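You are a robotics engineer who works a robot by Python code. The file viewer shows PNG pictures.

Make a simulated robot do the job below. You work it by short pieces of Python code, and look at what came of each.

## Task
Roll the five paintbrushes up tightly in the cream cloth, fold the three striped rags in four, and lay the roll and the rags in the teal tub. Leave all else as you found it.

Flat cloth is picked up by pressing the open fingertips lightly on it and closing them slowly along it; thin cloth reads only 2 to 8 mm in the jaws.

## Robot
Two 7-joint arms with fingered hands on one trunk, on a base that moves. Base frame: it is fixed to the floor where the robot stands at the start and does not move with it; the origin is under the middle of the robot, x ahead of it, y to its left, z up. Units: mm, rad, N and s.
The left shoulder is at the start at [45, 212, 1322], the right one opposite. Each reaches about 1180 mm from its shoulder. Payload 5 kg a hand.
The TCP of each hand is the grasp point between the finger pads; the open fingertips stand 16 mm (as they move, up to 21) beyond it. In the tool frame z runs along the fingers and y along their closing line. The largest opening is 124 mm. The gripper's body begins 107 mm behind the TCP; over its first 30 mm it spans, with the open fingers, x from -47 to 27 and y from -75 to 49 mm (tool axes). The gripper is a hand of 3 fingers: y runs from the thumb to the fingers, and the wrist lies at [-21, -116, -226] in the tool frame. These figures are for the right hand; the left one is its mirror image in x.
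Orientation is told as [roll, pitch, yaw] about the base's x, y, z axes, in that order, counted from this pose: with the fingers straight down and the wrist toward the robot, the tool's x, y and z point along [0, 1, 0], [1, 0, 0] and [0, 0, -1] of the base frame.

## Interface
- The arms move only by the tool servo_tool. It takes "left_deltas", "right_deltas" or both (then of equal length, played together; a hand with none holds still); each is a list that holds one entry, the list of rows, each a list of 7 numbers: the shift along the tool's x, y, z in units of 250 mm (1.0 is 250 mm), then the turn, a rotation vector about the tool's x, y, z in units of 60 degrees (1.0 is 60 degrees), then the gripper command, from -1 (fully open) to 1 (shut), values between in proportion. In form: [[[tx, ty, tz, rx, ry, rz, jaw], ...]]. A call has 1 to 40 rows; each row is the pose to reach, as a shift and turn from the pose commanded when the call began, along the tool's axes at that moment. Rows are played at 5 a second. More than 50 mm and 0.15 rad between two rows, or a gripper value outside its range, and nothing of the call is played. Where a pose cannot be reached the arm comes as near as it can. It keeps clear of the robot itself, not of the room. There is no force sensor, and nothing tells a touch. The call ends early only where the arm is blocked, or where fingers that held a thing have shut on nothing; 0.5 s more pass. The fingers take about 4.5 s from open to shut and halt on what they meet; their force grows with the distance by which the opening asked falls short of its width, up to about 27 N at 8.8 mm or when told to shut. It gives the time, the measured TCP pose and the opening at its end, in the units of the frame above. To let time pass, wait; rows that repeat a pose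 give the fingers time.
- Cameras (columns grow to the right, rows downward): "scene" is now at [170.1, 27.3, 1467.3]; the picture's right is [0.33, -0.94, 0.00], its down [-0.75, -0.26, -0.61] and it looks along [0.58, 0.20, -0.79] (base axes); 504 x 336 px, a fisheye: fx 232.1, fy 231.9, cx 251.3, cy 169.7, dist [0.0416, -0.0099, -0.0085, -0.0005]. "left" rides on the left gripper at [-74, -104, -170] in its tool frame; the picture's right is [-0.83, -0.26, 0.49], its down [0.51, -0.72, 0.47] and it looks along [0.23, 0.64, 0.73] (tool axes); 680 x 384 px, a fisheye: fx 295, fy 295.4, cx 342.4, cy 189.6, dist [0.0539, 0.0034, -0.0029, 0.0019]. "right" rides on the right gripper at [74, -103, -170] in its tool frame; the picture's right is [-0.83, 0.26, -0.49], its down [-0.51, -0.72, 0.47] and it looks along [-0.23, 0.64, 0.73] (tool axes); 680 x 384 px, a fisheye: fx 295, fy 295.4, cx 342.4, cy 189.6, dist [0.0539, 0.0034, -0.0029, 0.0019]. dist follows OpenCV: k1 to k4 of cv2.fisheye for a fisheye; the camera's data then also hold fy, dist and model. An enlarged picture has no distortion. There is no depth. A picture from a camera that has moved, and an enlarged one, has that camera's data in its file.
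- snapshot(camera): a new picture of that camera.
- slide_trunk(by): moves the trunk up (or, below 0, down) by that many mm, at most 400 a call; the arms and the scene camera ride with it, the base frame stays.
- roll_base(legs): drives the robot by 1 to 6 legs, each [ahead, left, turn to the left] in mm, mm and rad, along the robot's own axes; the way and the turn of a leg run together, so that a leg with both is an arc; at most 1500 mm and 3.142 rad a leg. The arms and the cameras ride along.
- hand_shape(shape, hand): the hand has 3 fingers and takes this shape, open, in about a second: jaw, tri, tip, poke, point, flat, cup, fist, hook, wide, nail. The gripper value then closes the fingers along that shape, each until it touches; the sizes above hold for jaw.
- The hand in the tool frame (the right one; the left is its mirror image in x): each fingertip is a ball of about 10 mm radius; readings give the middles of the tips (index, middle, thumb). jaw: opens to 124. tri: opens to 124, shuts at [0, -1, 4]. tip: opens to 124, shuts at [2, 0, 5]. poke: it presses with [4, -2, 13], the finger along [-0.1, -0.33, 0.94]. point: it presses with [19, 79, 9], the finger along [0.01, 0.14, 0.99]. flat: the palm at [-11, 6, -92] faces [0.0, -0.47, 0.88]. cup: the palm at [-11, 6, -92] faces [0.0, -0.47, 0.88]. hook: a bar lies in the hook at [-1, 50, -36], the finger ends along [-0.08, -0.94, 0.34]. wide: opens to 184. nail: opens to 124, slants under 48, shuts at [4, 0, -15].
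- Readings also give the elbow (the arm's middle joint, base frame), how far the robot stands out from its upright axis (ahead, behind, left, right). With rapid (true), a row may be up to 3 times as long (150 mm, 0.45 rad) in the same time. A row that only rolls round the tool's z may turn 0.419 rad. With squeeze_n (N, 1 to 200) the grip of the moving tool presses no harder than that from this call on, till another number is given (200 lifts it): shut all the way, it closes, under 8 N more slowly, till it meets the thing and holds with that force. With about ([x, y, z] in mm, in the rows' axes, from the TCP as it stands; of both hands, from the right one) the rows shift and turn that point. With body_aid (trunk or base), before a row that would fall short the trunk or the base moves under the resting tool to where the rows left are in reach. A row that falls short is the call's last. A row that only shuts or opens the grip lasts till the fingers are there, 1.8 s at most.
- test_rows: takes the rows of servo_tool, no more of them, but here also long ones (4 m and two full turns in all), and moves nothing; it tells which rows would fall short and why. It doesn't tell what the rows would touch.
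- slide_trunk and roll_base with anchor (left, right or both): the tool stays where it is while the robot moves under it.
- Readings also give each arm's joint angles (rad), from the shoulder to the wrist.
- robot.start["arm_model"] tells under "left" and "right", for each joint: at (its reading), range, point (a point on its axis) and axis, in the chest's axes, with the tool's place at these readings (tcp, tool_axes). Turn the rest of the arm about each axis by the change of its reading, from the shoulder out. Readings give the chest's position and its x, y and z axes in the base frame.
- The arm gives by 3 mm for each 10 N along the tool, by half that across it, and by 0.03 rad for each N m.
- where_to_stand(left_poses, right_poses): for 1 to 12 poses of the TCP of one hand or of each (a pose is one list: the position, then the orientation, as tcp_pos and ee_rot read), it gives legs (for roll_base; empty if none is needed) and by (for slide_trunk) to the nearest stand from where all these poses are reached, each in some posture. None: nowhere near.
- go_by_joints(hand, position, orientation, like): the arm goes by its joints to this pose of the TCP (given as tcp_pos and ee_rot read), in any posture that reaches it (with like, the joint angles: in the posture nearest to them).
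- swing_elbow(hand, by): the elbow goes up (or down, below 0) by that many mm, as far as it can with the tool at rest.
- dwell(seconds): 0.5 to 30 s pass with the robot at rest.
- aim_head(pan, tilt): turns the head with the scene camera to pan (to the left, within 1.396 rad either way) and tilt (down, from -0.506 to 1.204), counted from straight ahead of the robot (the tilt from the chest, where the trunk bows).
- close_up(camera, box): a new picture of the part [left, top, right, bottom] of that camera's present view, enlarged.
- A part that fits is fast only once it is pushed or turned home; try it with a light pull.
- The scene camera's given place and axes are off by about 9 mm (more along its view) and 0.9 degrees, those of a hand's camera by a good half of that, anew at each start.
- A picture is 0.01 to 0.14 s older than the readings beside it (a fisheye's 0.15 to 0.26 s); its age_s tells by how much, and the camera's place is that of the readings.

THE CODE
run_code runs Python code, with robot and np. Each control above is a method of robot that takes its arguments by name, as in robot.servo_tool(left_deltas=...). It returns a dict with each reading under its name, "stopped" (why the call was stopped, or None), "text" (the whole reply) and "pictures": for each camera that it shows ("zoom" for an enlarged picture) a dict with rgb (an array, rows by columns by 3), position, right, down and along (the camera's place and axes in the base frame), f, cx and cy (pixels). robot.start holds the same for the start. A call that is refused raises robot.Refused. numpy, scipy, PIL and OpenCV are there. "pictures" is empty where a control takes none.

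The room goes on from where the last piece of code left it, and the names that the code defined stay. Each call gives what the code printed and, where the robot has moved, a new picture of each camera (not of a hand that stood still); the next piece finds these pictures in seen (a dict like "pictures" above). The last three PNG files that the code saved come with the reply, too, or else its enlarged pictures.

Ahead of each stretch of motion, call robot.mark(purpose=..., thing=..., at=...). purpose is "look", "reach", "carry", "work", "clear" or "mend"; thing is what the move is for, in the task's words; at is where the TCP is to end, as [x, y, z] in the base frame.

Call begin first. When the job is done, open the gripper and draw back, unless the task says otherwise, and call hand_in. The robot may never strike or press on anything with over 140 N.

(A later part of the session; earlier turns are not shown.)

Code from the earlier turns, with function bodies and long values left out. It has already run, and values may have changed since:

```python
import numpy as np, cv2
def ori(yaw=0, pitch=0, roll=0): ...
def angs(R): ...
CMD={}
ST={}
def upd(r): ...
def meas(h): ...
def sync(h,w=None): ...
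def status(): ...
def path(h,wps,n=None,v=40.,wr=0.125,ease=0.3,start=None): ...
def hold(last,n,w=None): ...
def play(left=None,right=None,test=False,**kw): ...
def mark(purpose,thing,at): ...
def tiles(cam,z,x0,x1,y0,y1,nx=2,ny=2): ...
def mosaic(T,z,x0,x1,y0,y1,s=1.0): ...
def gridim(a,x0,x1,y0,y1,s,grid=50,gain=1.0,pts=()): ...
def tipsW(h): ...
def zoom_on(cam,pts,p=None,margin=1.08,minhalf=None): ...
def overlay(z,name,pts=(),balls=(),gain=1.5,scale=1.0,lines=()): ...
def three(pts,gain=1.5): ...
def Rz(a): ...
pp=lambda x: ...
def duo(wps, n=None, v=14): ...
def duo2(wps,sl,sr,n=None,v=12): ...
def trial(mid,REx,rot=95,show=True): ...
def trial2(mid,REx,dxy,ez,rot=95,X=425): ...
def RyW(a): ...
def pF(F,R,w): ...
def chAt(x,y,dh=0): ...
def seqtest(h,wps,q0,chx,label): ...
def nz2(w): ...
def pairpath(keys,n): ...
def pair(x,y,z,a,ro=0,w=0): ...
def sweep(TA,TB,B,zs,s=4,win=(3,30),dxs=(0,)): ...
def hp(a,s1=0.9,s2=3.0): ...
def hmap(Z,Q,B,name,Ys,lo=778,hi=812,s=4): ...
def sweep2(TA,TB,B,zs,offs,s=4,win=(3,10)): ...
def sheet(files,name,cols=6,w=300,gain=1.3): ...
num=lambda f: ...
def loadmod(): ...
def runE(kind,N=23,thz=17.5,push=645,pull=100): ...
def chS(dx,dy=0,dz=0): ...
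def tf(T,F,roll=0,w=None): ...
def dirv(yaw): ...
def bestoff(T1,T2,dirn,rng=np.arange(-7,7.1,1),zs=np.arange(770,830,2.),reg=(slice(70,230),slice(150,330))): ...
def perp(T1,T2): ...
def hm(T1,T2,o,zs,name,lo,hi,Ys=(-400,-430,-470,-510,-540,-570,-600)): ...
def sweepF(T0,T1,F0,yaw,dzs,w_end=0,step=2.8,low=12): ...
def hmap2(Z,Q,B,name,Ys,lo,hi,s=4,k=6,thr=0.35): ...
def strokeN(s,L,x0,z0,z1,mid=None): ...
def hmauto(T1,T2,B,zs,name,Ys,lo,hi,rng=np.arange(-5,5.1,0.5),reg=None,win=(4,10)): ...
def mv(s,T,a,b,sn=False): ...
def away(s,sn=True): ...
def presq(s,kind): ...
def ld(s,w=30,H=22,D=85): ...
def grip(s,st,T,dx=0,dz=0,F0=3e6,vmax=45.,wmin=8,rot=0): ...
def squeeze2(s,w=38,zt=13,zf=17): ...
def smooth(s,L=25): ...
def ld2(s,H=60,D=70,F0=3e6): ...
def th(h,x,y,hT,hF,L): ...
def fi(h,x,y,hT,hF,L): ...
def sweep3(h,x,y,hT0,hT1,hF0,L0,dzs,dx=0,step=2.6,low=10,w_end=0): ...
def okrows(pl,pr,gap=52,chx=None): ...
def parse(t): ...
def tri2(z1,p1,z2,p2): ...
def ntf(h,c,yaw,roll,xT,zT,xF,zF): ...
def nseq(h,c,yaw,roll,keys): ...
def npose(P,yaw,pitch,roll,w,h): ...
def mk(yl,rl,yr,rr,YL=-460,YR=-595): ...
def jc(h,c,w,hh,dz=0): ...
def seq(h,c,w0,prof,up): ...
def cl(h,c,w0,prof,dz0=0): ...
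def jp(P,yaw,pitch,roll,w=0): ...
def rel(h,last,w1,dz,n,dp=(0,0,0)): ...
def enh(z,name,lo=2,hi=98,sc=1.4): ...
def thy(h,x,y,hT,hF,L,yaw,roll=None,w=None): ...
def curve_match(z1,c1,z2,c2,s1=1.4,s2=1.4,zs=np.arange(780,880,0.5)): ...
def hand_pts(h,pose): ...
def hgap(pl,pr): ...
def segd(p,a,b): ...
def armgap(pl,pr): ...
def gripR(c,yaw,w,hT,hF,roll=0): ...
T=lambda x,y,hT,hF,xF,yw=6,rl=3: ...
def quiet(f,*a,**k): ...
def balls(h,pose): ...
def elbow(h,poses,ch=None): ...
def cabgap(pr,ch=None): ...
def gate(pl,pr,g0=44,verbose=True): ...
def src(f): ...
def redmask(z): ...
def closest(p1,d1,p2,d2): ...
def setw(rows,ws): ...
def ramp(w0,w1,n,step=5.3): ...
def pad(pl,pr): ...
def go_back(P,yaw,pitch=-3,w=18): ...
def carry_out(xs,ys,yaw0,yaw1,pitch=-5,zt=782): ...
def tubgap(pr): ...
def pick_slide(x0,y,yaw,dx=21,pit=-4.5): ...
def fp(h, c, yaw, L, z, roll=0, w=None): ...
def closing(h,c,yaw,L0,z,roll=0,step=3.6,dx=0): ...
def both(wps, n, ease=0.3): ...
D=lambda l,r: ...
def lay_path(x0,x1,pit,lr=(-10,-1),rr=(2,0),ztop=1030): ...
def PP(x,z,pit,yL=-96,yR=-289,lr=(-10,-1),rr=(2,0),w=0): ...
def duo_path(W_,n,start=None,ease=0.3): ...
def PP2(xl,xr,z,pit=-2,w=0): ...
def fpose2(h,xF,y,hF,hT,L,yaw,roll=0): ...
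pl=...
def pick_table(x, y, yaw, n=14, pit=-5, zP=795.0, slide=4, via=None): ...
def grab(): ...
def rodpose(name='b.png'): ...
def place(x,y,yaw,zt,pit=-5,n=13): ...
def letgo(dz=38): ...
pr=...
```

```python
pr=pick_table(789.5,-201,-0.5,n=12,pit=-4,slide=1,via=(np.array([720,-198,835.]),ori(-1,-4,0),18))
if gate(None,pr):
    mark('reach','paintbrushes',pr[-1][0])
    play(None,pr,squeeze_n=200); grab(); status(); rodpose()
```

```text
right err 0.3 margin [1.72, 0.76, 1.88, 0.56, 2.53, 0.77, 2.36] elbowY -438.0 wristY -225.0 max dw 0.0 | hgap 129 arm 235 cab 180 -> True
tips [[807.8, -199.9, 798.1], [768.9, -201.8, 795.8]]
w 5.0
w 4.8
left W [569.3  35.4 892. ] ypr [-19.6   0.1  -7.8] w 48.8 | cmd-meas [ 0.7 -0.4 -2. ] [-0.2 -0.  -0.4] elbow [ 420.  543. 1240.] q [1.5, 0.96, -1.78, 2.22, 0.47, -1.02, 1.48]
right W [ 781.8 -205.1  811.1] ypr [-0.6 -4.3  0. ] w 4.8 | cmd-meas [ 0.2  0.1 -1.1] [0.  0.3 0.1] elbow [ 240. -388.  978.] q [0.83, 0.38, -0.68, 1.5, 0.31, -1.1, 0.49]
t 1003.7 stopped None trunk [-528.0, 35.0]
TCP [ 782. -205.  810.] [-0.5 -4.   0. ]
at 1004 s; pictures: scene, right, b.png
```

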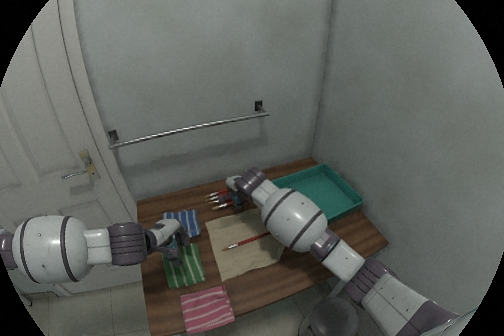

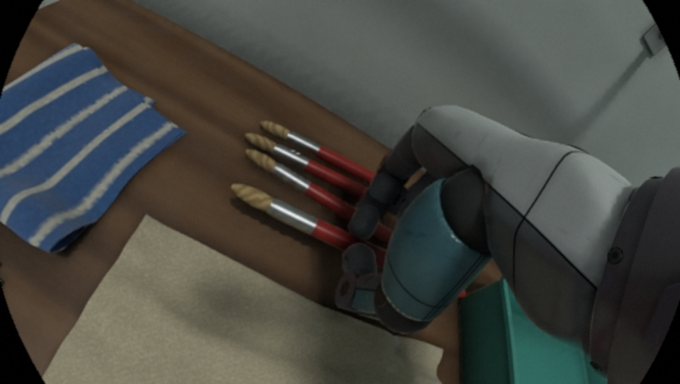

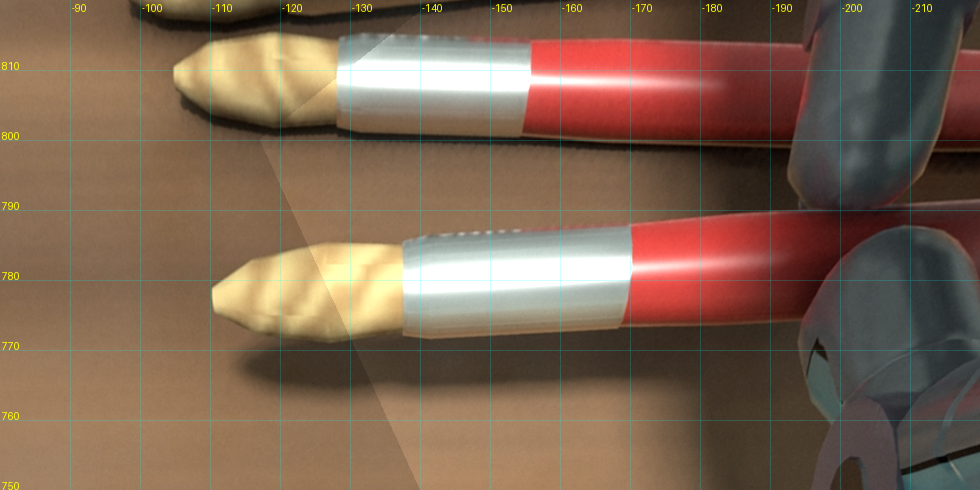

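```python
pr=place(594.5,-189,-1,790.5,pit=-7,n=14)
if gate(None,pr):
    mark('carry','paintbrushes',pr[-1][0])
    play(None,pr,squeeze_n=8); status()
    B=(560,640,-210,-70)
    gridim(mosaic(tiles('right',793,*B,1,2),793,*B,s=7),*B,7,grid=10,gain=1.5).save('b.png')
    zs=zoom_on('left',[(570,-85,790),(630,-85,790),(570,-300,790),(630,-300,790)]); overlay(zs,'a.png',gain=1.5,scale=1.4)
```

```text
right err 0.2 margin [1.62, 0.78, 1.89, 0.51, 2.56, 0.81, 2.33] elbowY -442.0 wristY -225.0 max dw 0.0 | hgap 128 arm 233 cab 142 -> True
left W [569.4  35.2 892. ] ypr [-19.6   0.1  -7.8] w 48.8 | cmd-meas [ 0.6 -0.2 -2. ] [-0.2 -0.  -0.4] elbow [ 420.  543. 1240.] q [1.5, 0.96, -1.78, 2.21, 0.47, -1.02, 1.48]
right W [ 594.5 -188.9  790.4] ypr [-0.7 -7.2 -0. ] w 4.6 | cmd-meas [-0.  -0.1  0.1] [ 0.   0.2 -0.3] elbow [  78. -441.  943.] q [0.47, 0.56, -0.66, 1.98, 0.12, -1.14, 0.67]
t 1007.2 stopped None trunk [-528.0, 35.0]
at 1007 s; pictures: scene, right, b.png, a.png
```

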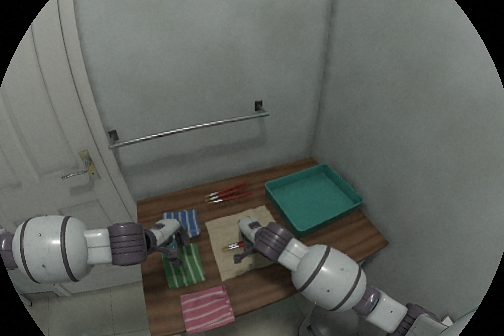

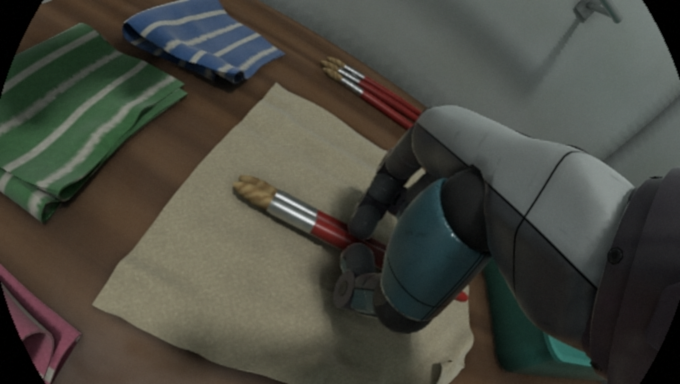

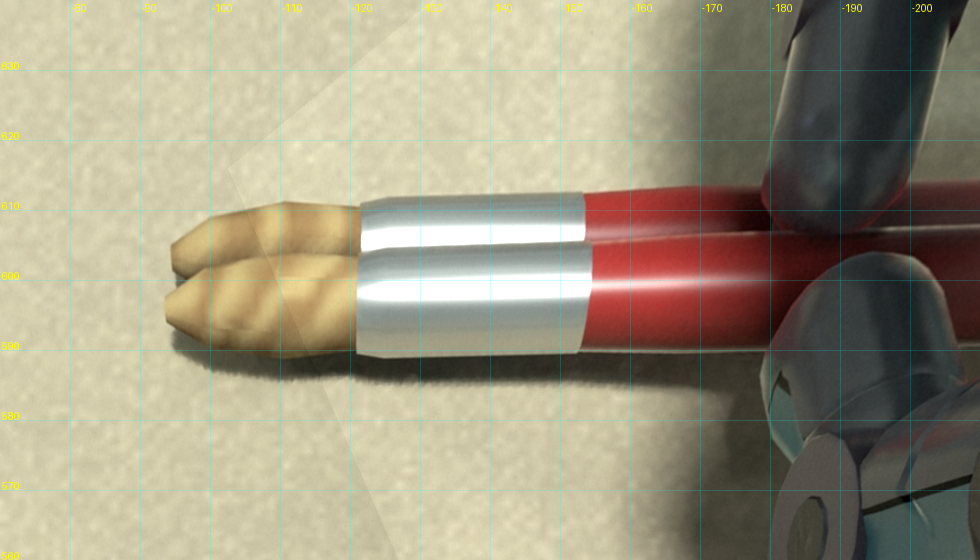

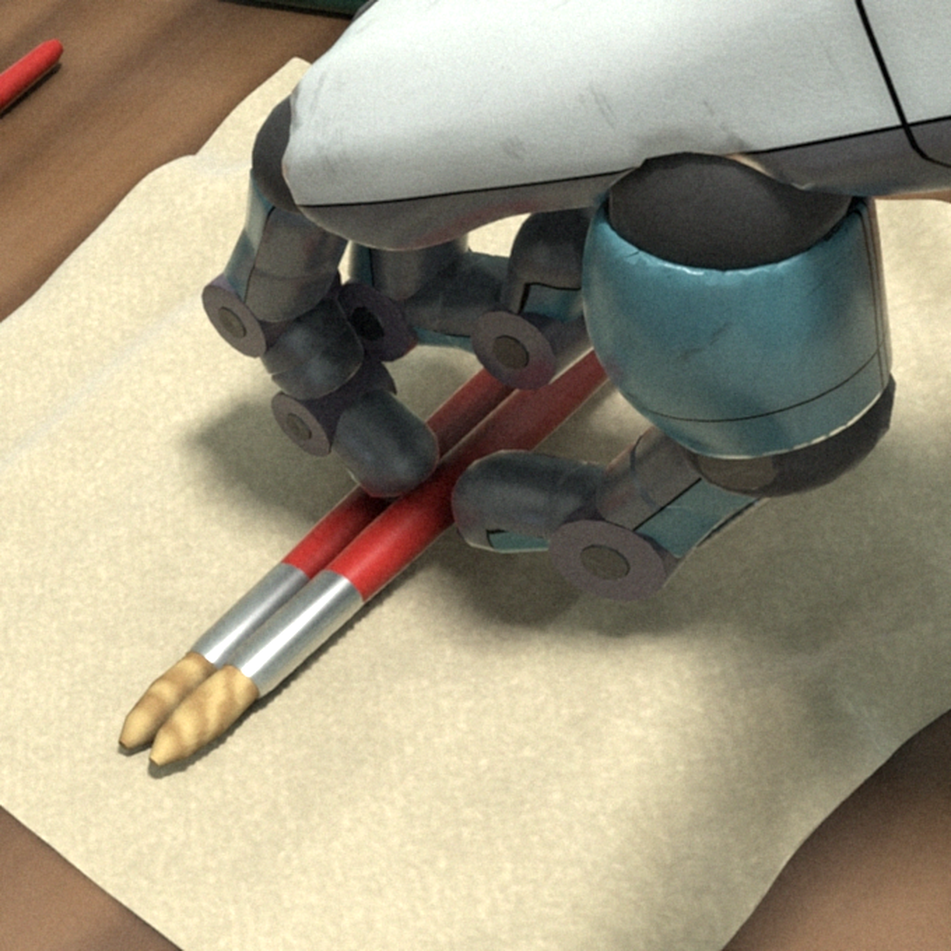

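```python
def letgo(dz=38,up=1.0):
    p_,R_,_=CMD['right']
    return [(p_+[0,0,up*0.5],R_,8),(p_+[0,0,up],R_,13),(p_+[0,0,up+2],R_,17),(p_+[0,0,10],R_,18),(p_+[2,0,22],R_,18),(p_+[8,0,dz],R_,18)]
pr=letgo(); mark('clear','paintbrushes',pr[-1][0]); play(None,pr,squeeze_n=8)
B=(560,640,-210,-70)
gridim(mosaic(tiles('right',790,*B,1,2),790,*B,s=7),*B,7,grid=10,gain=1.5).save('c.png')
zs=zoom_on('left',[(570,-85,790),(630,-85,790),(570,-300,790),(630,-300,790)]); overlay(zs,'a.png',gain=1.5,scale=1.4)
pr=pick_table(835.5,-193,-1.5,n=14,pit=-5,slide=8,via=(np.array([740,-195,838.]),ori(-1,-5,0),18))
if gate(None,pr):
    mark('reach','paintbrushes',pr[-1][0])
    play(None,pr,squeeze_n=200); grab(); status(); rodpose()
```

```text
right err 0.3 margin [1.68, 0.69, 1.88, 0.51, 2.54, 0.78, 2.35] elbowY -441.0 wristY -215.0 max dw 0.0 | hgap 126 arm 232 cab 164 -> True
tips [[845.7, -191.9, 801.8], [808.2, -192.2, 798.4]]
left W [568.7  35.2 892. ] ypr [-19.6   0.1  -7.8] w 48.8 | cmd-meas [ 1.3 -0.2 -2. ] [-0.2 -0.  -0.4] elbow [ 420.  543. 1240.] q [1.5, 0.96, -1.78, 2.21, 0.47, -1.02, 1.48]
right W [ 829.4 -196.1  784.5] ypr [-1.5 -5.6  0.2] w 17.2 | cmd-meas [-0.7 -0.9 -4.4] [-0.2  0.6 -0. ] elbow [ 271. -354.  984.] q [0.88, 0.29, -0.68, 1.31, 0.27, -0.99, 0.47]
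t 1013.4 stopped None trunk [-528.0, 35.0]
TCP [ 828.7 -197.   780.1] [-1.5 -5.   0. ]
at 1013 s; pictures: scene, right, c.png, a.png, b.png
```

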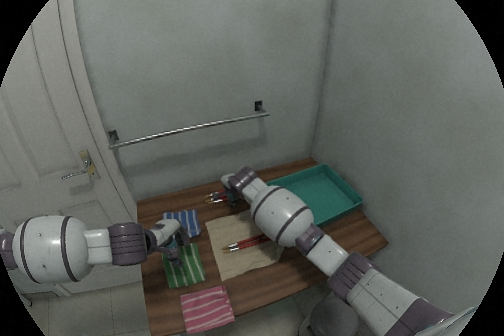

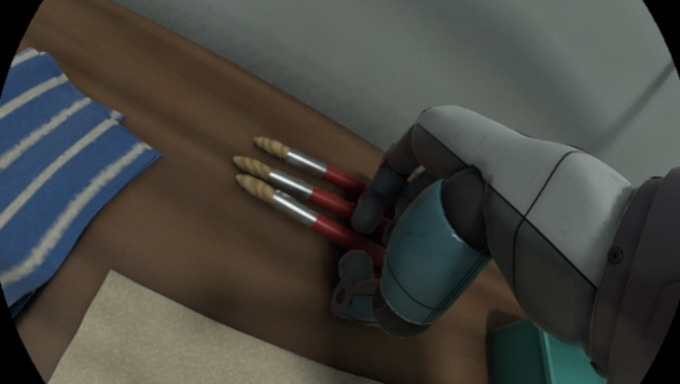

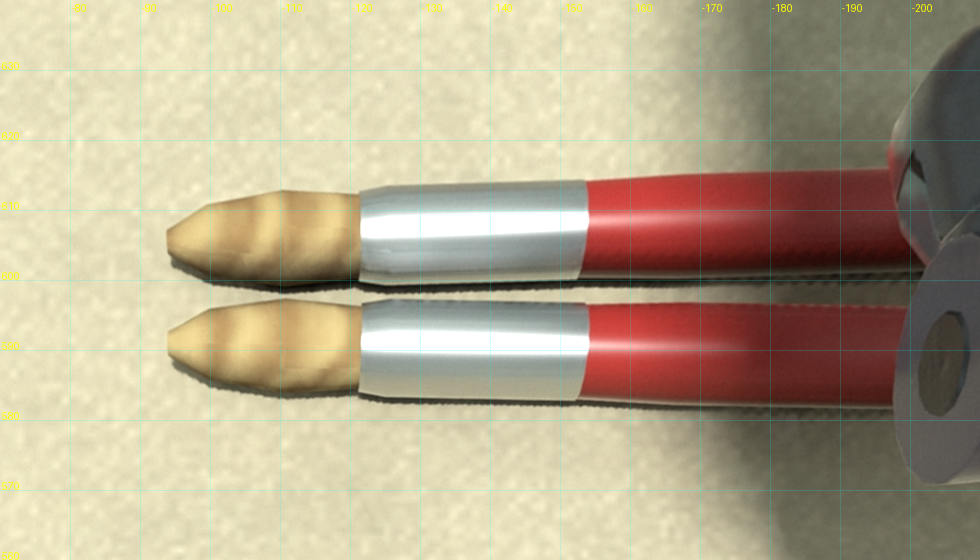

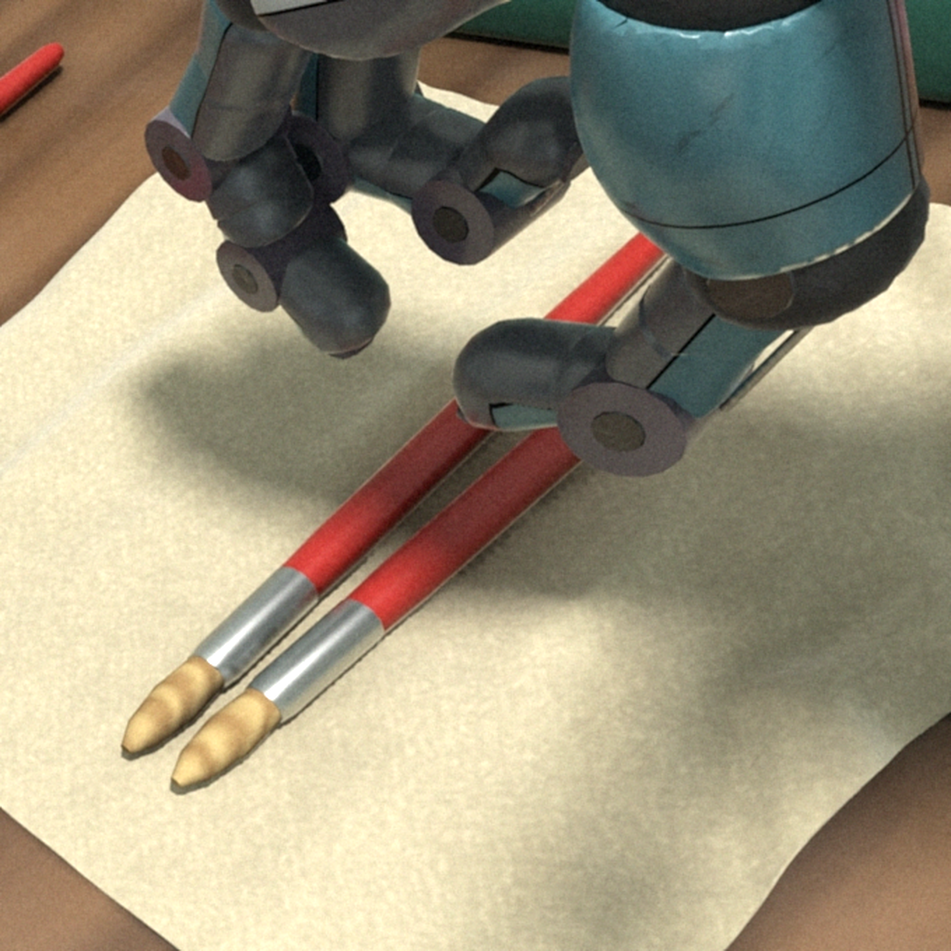

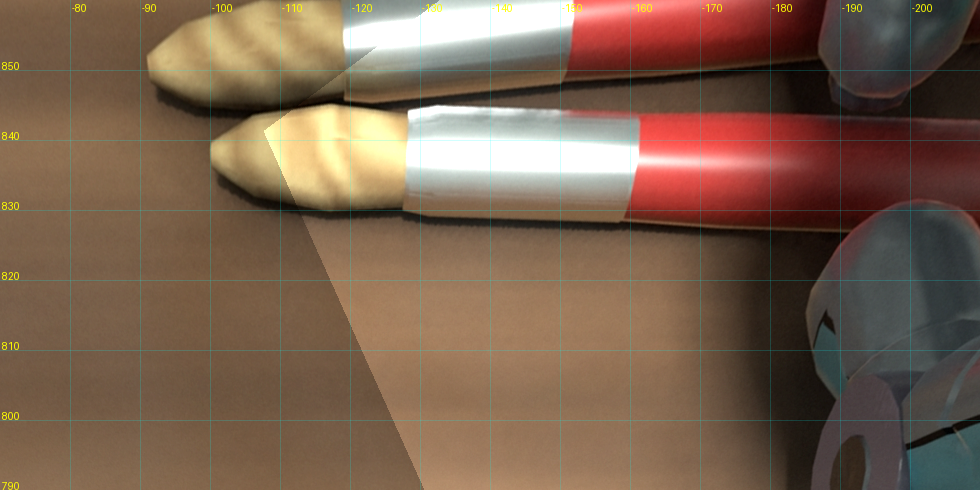

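```python
status()
print(tipsW('right'))
import inspect
```

```text
left W [568.7  35.2 892. ] ypr [-19.6   0.1  -7.8] w 48.8 | cmd-meas [ 1.3 -0.2 -2. ] [-0.2 -0.  -0.4] elbow [ 420.  543. 1240.] q [1.5, 0.96, -1.78, 2.21, 0.47, -1.02, 1.48]
right W [ 829.4 -196.1  784.5] ypr [-1.5 -5.6  0.2] w 17.2 | cmd-meas [-0.7 -0.9 -4.4] [-0.2  0.6 -0. ] elbow [ 271. -354.  984.] q [0.88, 0.29, -0.68, 1.31, 0.27, -0.99, 0.47]
t 1013.4 stopped None trunk [-528.0, 35.0]
[[ 845.7 -191.9  801.8]
 [ 819.3 -209.2  841.1]
 [ 808.2 -192.2  798.4]]
at 1013 s; pictures: none, as the robot has not moved
```

```python
three([(838,-150,787),(600,-190,785)]) if False else None
s=robot.snapshot(camera='right'); 
from PIL import Image
Image.fromarray(s['pictures']['right']['rgb']).resize((1360,768)).save('a.png')
s=robot.snapshot(camera='scene'); 
Image.fromarray(s['pictures']['scene']['rgb']).resize((1008,672)).save('c.png')
B=(790,910,-260,-70)
gridim(mosaic(tiles('right',787,*B,1,2),787,*B,s=5),*B,5,grid=10,gain=1.5).save('b.png')
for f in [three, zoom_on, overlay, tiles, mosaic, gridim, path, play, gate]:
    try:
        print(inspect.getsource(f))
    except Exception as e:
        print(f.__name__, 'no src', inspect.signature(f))
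```

```text
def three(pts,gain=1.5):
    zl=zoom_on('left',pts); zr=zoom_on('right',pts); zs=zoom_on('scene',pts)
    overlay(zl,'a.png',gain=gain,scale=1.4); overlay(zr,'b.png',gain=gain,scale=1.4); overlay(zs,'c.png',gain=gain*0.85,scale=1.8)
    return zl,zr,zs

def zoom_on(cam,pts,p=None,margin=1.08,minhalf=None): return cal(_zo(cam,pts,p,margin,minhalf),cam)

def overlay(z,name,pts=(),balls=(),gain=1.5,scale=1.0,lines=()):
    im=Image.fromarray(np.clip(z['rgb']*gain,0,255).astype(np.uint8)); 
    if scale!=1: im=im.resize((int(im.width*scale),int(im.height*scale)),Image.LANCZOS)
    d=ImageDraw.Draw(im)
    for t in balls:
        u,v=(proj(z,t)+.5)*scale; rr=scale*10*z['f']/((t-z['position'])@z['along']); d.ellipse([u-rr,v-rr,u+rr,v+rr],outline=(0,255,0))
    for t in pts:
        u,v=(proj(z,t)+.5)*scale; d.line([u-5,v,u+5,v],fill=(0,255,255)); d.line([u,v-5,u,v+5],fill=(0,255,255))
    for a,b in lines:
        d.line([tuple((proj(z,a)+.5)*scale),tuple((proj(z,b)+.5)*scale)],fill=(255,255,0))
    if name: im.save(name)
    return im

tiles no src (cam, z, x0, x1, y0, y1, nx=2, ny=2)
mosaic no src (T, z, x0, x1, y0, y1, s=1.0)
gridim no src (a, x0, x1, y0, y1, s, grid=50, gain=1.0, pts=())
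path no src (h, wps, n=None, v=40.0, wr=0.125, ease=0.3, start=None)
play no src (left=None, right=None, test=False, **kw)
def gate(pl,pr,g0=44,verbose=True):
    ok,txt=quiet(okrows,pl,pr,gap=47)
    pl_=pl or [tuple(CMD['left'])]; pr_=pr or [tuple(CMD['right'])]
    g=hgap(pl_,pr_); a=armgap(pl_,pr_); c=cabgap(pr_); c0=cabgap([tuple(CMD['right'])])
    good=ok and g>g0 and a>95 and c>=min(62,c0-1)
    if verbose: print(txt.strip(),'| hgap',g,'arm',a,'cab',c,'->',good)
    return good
at 1013 s; pictures: a.png, c.png, b.png
```

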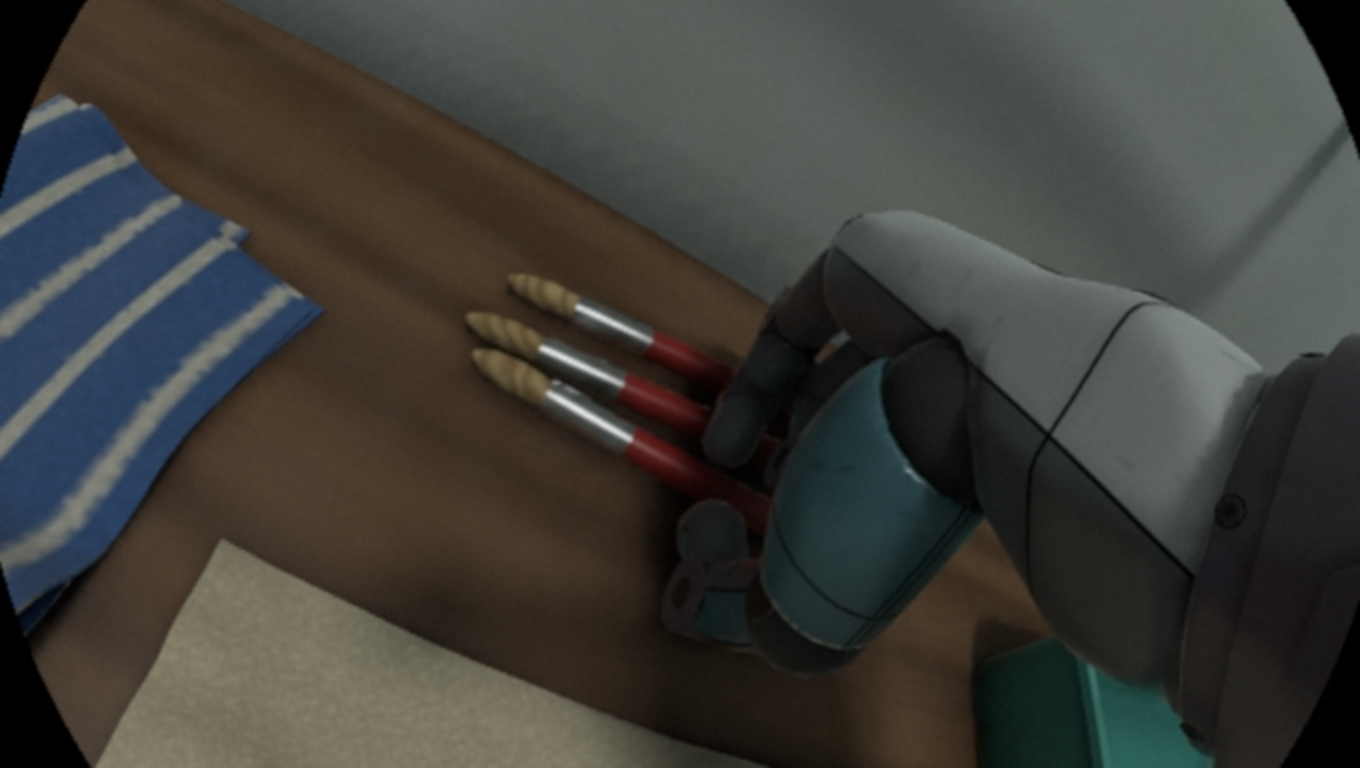

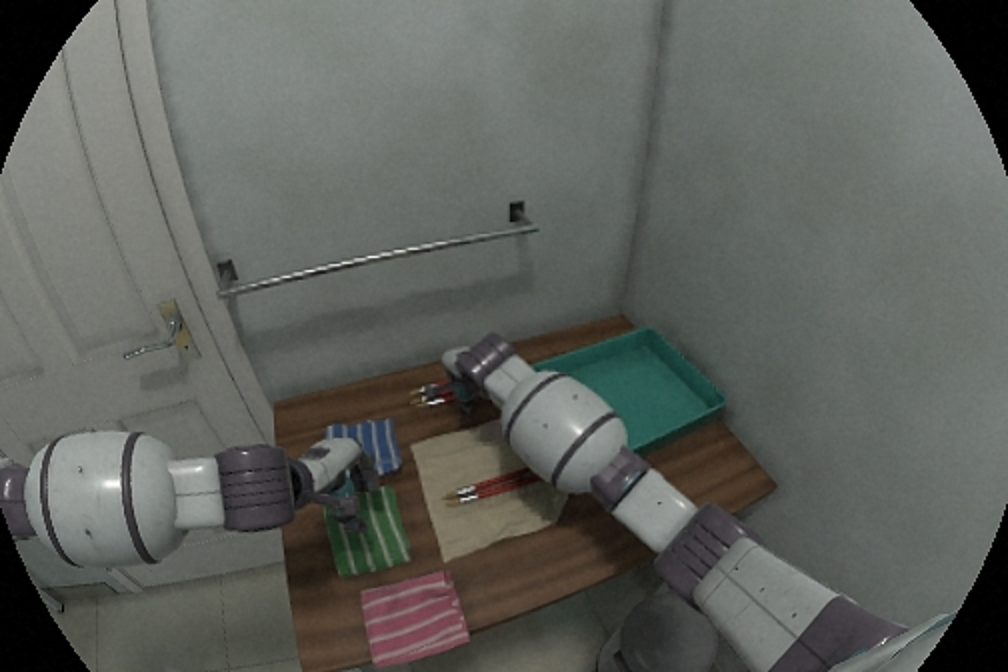

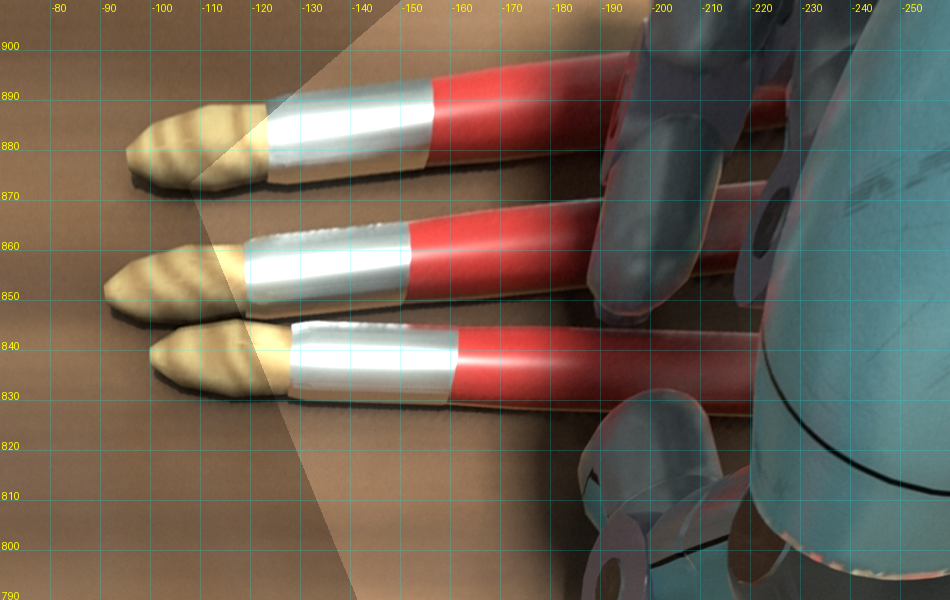

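```python
T=tipsW('right')
pts=[(800,-160,780),(880,-160,780),(800,-230,780),(880,-230,815)]
for cam,nm in (('left','a.png'),('right','b.png'),('scene','c.png')):
    z=zoom_on(cam,pts); overlay(z,nm,balls=[T[0],T[2]],gain=2.0,scale=1.5); print(cam,np.round(z['position']))
```

```text
left [ 454.   26. 1073.]
right [ 713. -117.  943.]
scene [ 173.  -35. 1506.]
at 1013 s; pictures: a.png, b.png, c.png
```

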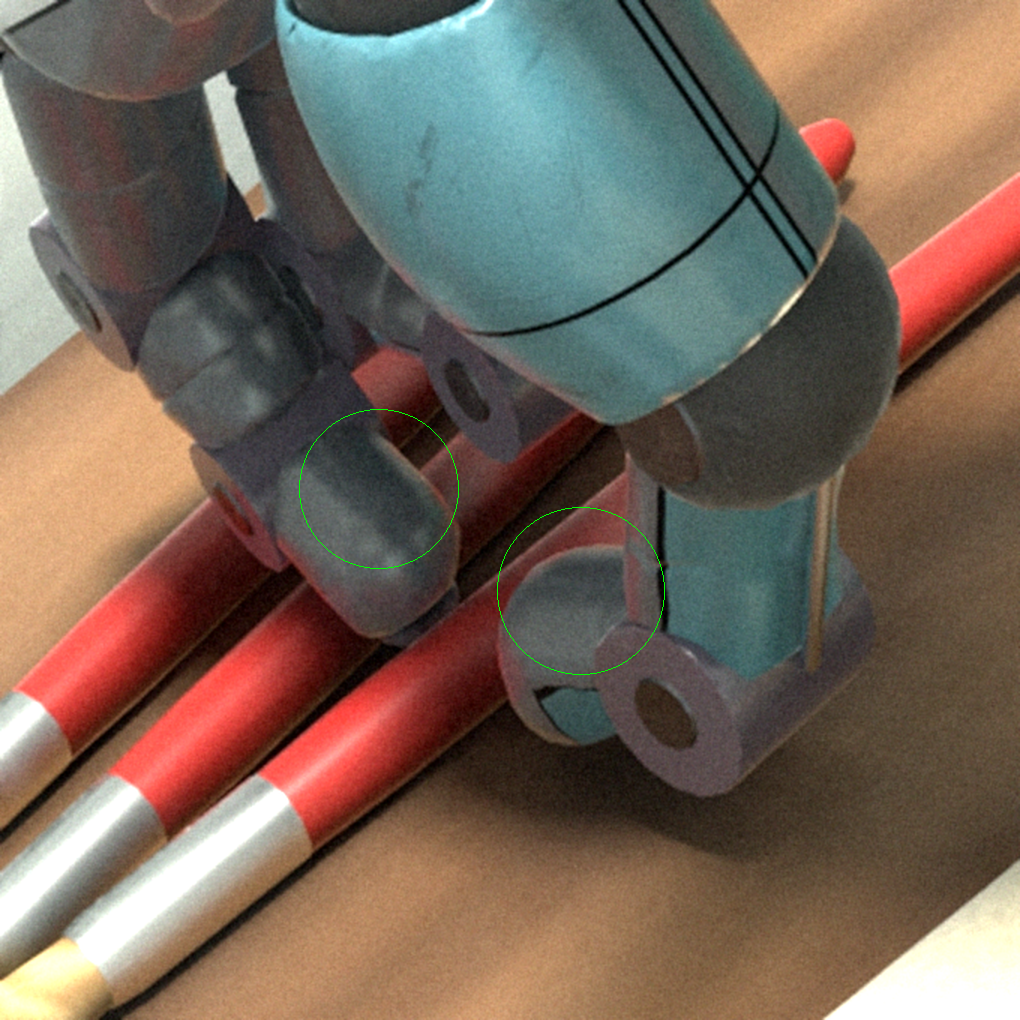

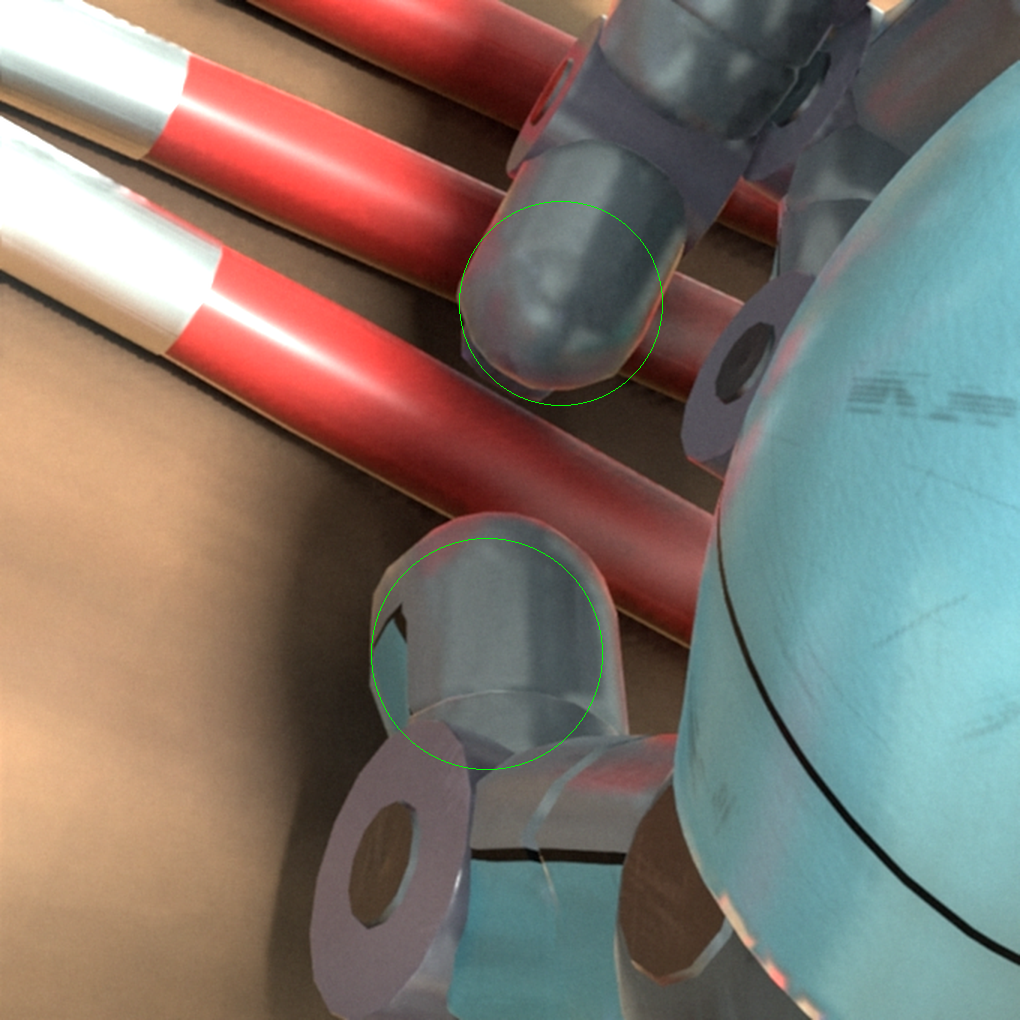

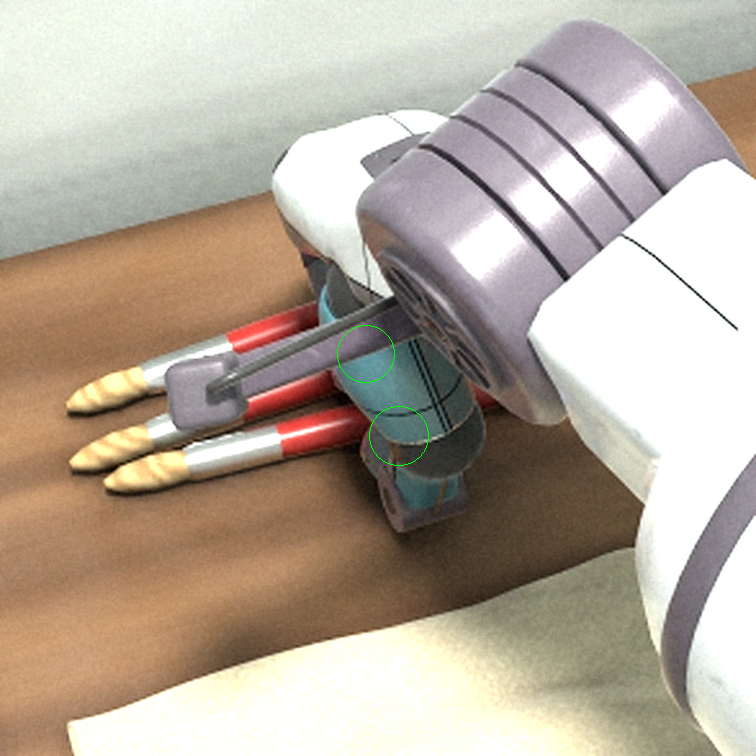

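```python
mark('reach','paintbrush',(824,-197,780))
p_,R_,w_=CMD['right']
pr=[(p_+[-2.5,0,0.5],R_,w_),(p_+[-5,0,0.3],R_,w_)]
play(None,pr); status()
grab(); status()
rodpose('b.png')
```

```text
left W [568.9  35.4 891.9] ypr [-19.6   0.1  -7.8] w 48.8 | cmd-meas [ 1.1 -0.4 -1.9] [-0.2 -0.  -0.4] elbow [ 420.  543. 1240.] q [1.5, 0.96, -1.78, 2.21, 0.47, -1.02, 1.48]
right W [ 823.9 -195.7  783.1] ypr [-1.5 -5.6  0.2] w 18.6 | cmd-meas [-0.2 -1.3 -2.7] [-0.2  0.6 -0. ] elbow [ 267. -356.  981.] q [0.87, 0.3, -0.68, 1.33, 0.27, -0.99, 0.48]
t 1014.1 stopped None trunk [-528.0, 35.0]
tips [[842.9, -191.0, 798.2], [802.7, -191.8, 797.0]]
w 6.0
w 5.7
left W [569.4  35.3 892.2] ypr [-19.6   0.1  -7.8] w 48.8 | cmd-meas [ 0.6 -0.3 -2.2] [-0.2 -0.  -0.4] elbow [ 421.  544. 1240.] q [1.5, 0.96, -1.78, 2.22, 0.47, -1.02, 1.48]
right W [ 816.2 -196.   811.7] ypr [-1.5 -5.3  0.1] w 5.7 | cmd-meas [ 0.  -1.  -1.3] [-0.1  0.3 -0. ] elbow [ 267. -368.  986.] q [0.88, 0.32, -0.68, 1.41, 0.28, -1.06, 0.49]
t 1017.3 stopped None trunk [-528.0, 35.0]
TCP [ 816.2 -197.   810.4] [-1.5 -5.   0. ]
at 1017 s; pictures: scene, right, b.png
```

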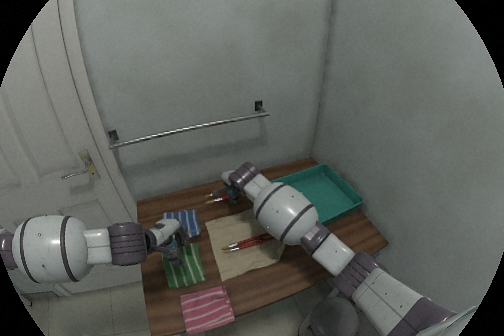

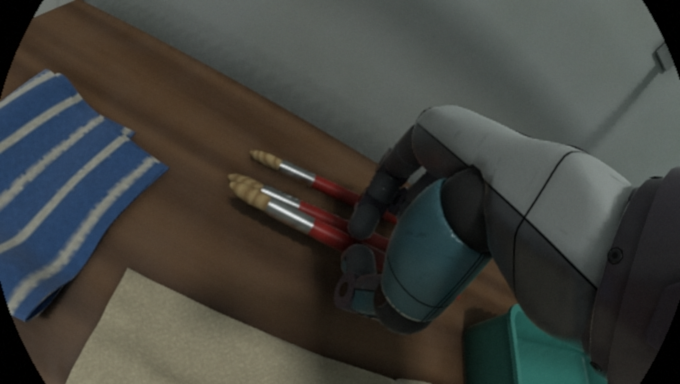

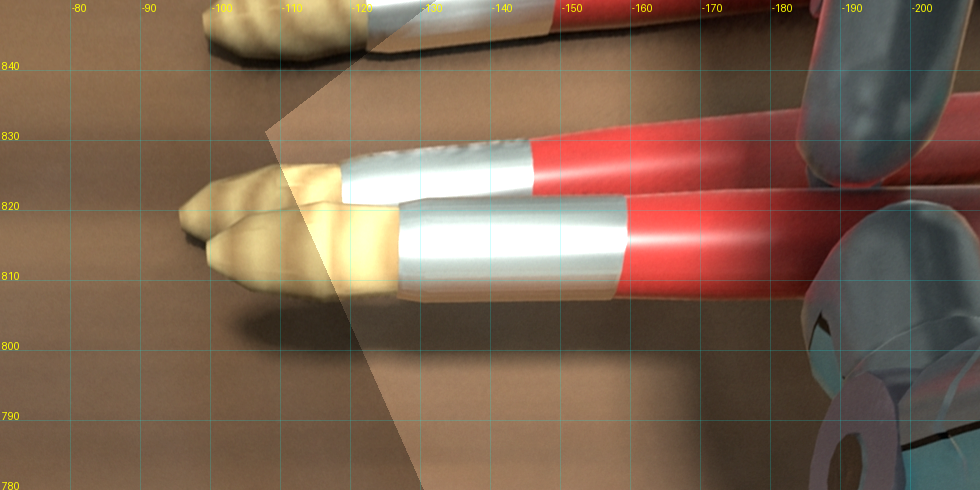

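```python
pr=place(577,-191,-3,790.5,pit=-7,n=14)
print(np.round([q[0] for q in pr]))
if gate(None,pr):
    mark('carry','paintbrush',(577,-191,790.5))
    play(None,pr,squeeze_n=8); status(); print(tipsW('right'))
    B=(540,640,-230,-70)
    gridim(mosaic(tiles('right',793,*B,1,2),793,*B,s=6),*B,6,grid=10,gain=1.5).save('b.png')
```

```text
[[ 810. -197.  812.]
 [ 796. -196.  814.]
 [ 776. -196.  818.]
 [ 755. -195.  821.]
 [ 734. -194.  822.]
 [ 712. -194.  822.]
 [ 688. -193.  822.]
 [ 663. -193.  822.]
 [ 638. -192.  821.]
 [ 615. -191.  819.]
 [ 597. -191.  817.]
 [ 584. -191.  815.]
 [ 579. -191.  805.]
 [ 577. -191.  798.]
 [ 577. -191.  794.]
 [ 577. -191.  791.]
 [ 577. -191.  790.]]
right err 0.3 margin [1.59, 0.73, 1.88, 0.47, 2.58, 0.79, 2.29] elbowY -443.0 wristY -214.0 max dw 0.0 | hgap 120 arm 225 cab 129 -> True
left W [569.4  35.2 892.1] ypr [-19.6   0.1  -7.8] w 48.8 | cmd-meas [ 0.6 -0.2 -2.1] [-0.2 -0.  -0.4] elbow [ 420.  543. 1240.] q [1.5, 0.96, -1.78, 2.22, 0.47, -1.02, 1.48]
right W [ 577.1 -190.9  789.9] ypr [-3.  -7.   0.2] w 5.5 | cmd-meas [-0.1 -0.1  0.6] [-0.2 -0.  -0. ] elbow [  63. -440.  940.] q [0.43, 0.56, -0.65, 2.02, 0.09, -1.17, 0.71]
t 1020.8 stopped None trunk [-528.0, 35.0]
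[[ 587.4 -185.   804.5]
 [ 565.2 -203.5  860. ]
 [ 559.6 -186.4  804.1]]
at 1021 s; pictures: scene, right, b.png
```

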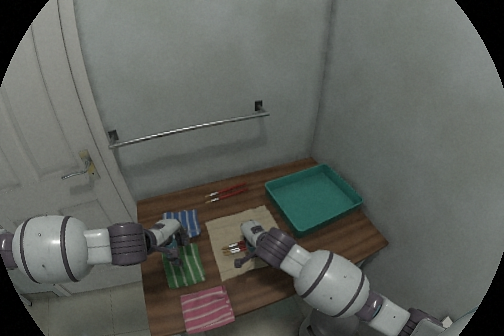

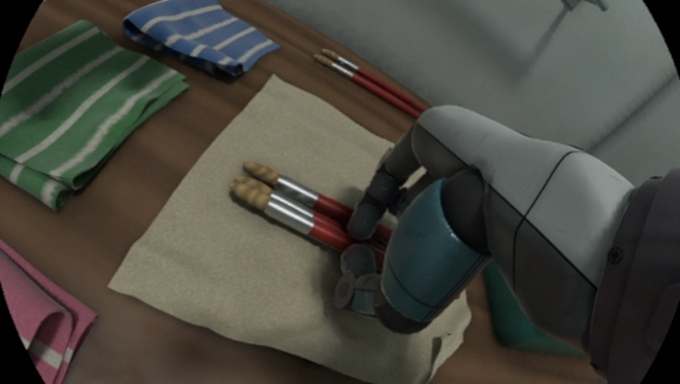

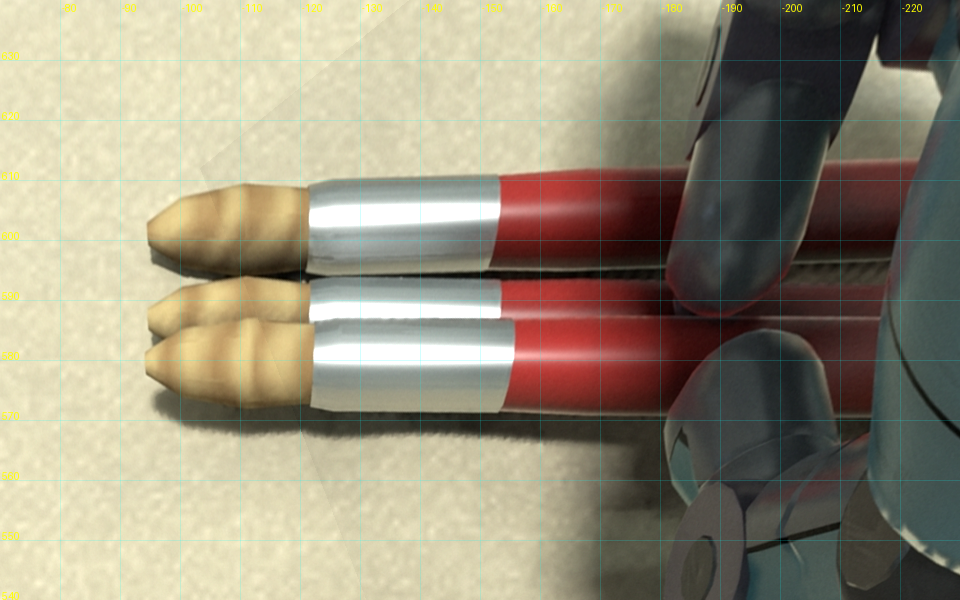

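```python
mark('clear','paintbrush',(585,-191,828))
play(None,letgo(),squeeze_n=8); status()
B=(540,640,-260,-70)
gridim(mosaic(tiles('right',790,*B,1,2),790,*B,s=5),*B,5,grid=10,gain=1.5).save('b.png')
B=(820,920,-310,-70)
gridim(mosaic(tiles('right',788,*B,1,2),788,*B,s=4),*B,4,grid=10,gain=1.5).save('a.png')
```

```text
left W [569.5  35.4 891.6] ypr [-19.6   0.1  -7.8] w 48.8 | cmd-meas [ 0.5 -0.4 -1.6] [-0.2 -0.  -0.4] elbow [ 420.  543. 1240.] q [1.5, 0.96, -1.78, 2.22, 0.47, -1.02, 1.48]
right W [ 585.7 -190.4  827.4] ypr [-2.9 -7.1  0.2] w 16.5 | cmd-meas [-0.7 -0.6  1.1] [-0.2  0.1 -0.2] elbow [  79. -443.  944.] q [0.48, 0.56, -0.63, 2.06, 0.13, -1.24, 0.69]
t 1022.9 stopped None trunk [-528.0, 35.0]
at 1023 s; pictures: scene, right, b.png, a.png
```

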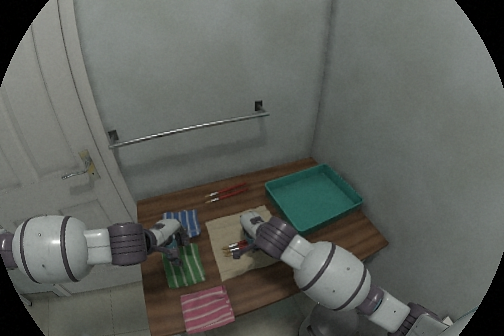

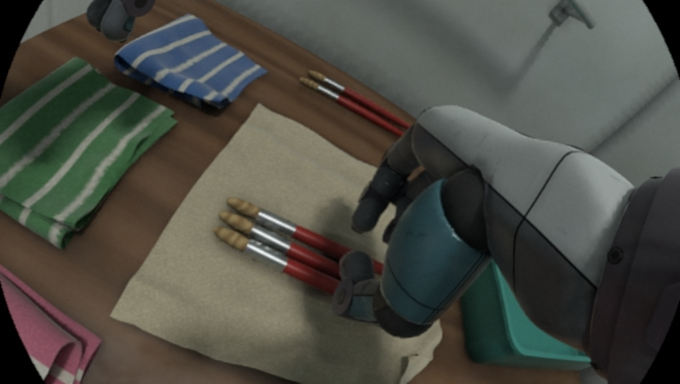

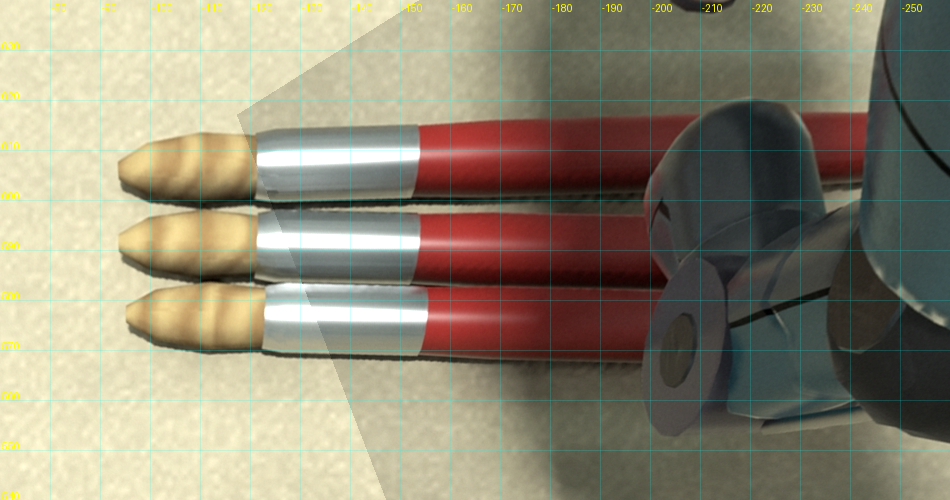

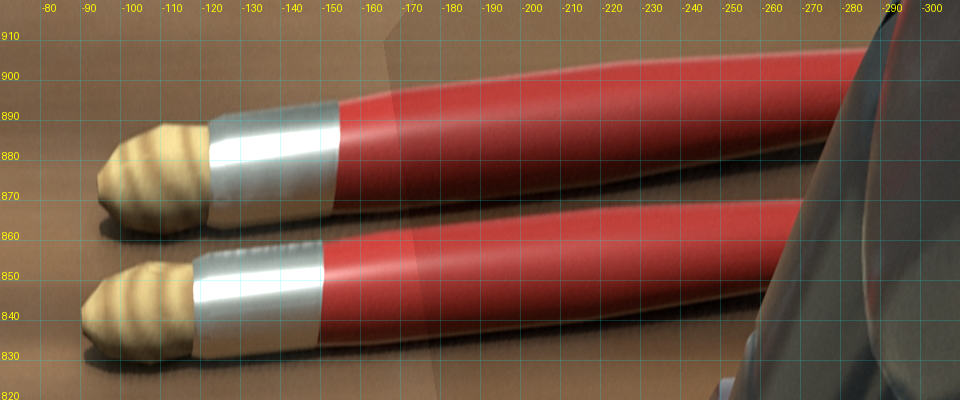

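```python
pr=pick_table(853.5,-186,5,n=14,slide=4)
print(np.round([q[0] for q in pr])[[0,3,6,9,12,13,-1]])
if gate(None,pr):
    mark('reach','paintbrush',tuple(pr[-1][0]))
    play(None,pr); status()
    grab(); rodpose('b.png')
```

```text
[[ 600. -191.  828.]
 [ 707. -191.  828.]
 [ 796. -190.  827.]
 [ 846. -190.  823.]
 [ 856. -190.  803.]
 [ 856. -190.  793.]
 [ 851. -190.  780.]]
right err 0.3 margin [1.66, 0.68, 1.85, 0.48, 2.43, 0.77, 2.32] elbowY -439.0 wristY -223.0 max dw 0.0 | hgap 122 arm 227 cab 155 -> True
left W [568.8  35.3 892.1] ypr [-19.6   0.1  -7.8] w 48.8 | cmd-meas [ 1.2 -0.3 -2.1] [-0.2 -0.  -0.4] elbow [ 420.  543. 1240.] q [1.5, 0.96, -1.78, 2.21, 0.47, -1.02, 1.48]
right W [ 850.9 -188.9  783.2] ypr [ 5.  -5.5  0. ] w 16.8 | cmd-meas [ 0.2 -0.9 -3.1] [-0.   0.5  0. ] elbow [ 293. -351.  999.] q [0.94, 0.28, -0.71, 1.22, 0.39, -0.92, 0.32]
t 1026.7 stopped None trunk [-528.0, 35.0]
tips [[868.1, -182.6, 799.7], [829.3, -187.4, 797.5]]
w 6.8
w 6.3
TCP [ 843.7 -189.9  810.1] [ 5. -5. -0.]
at 1030 s; pictures: scene, right, b.png
```

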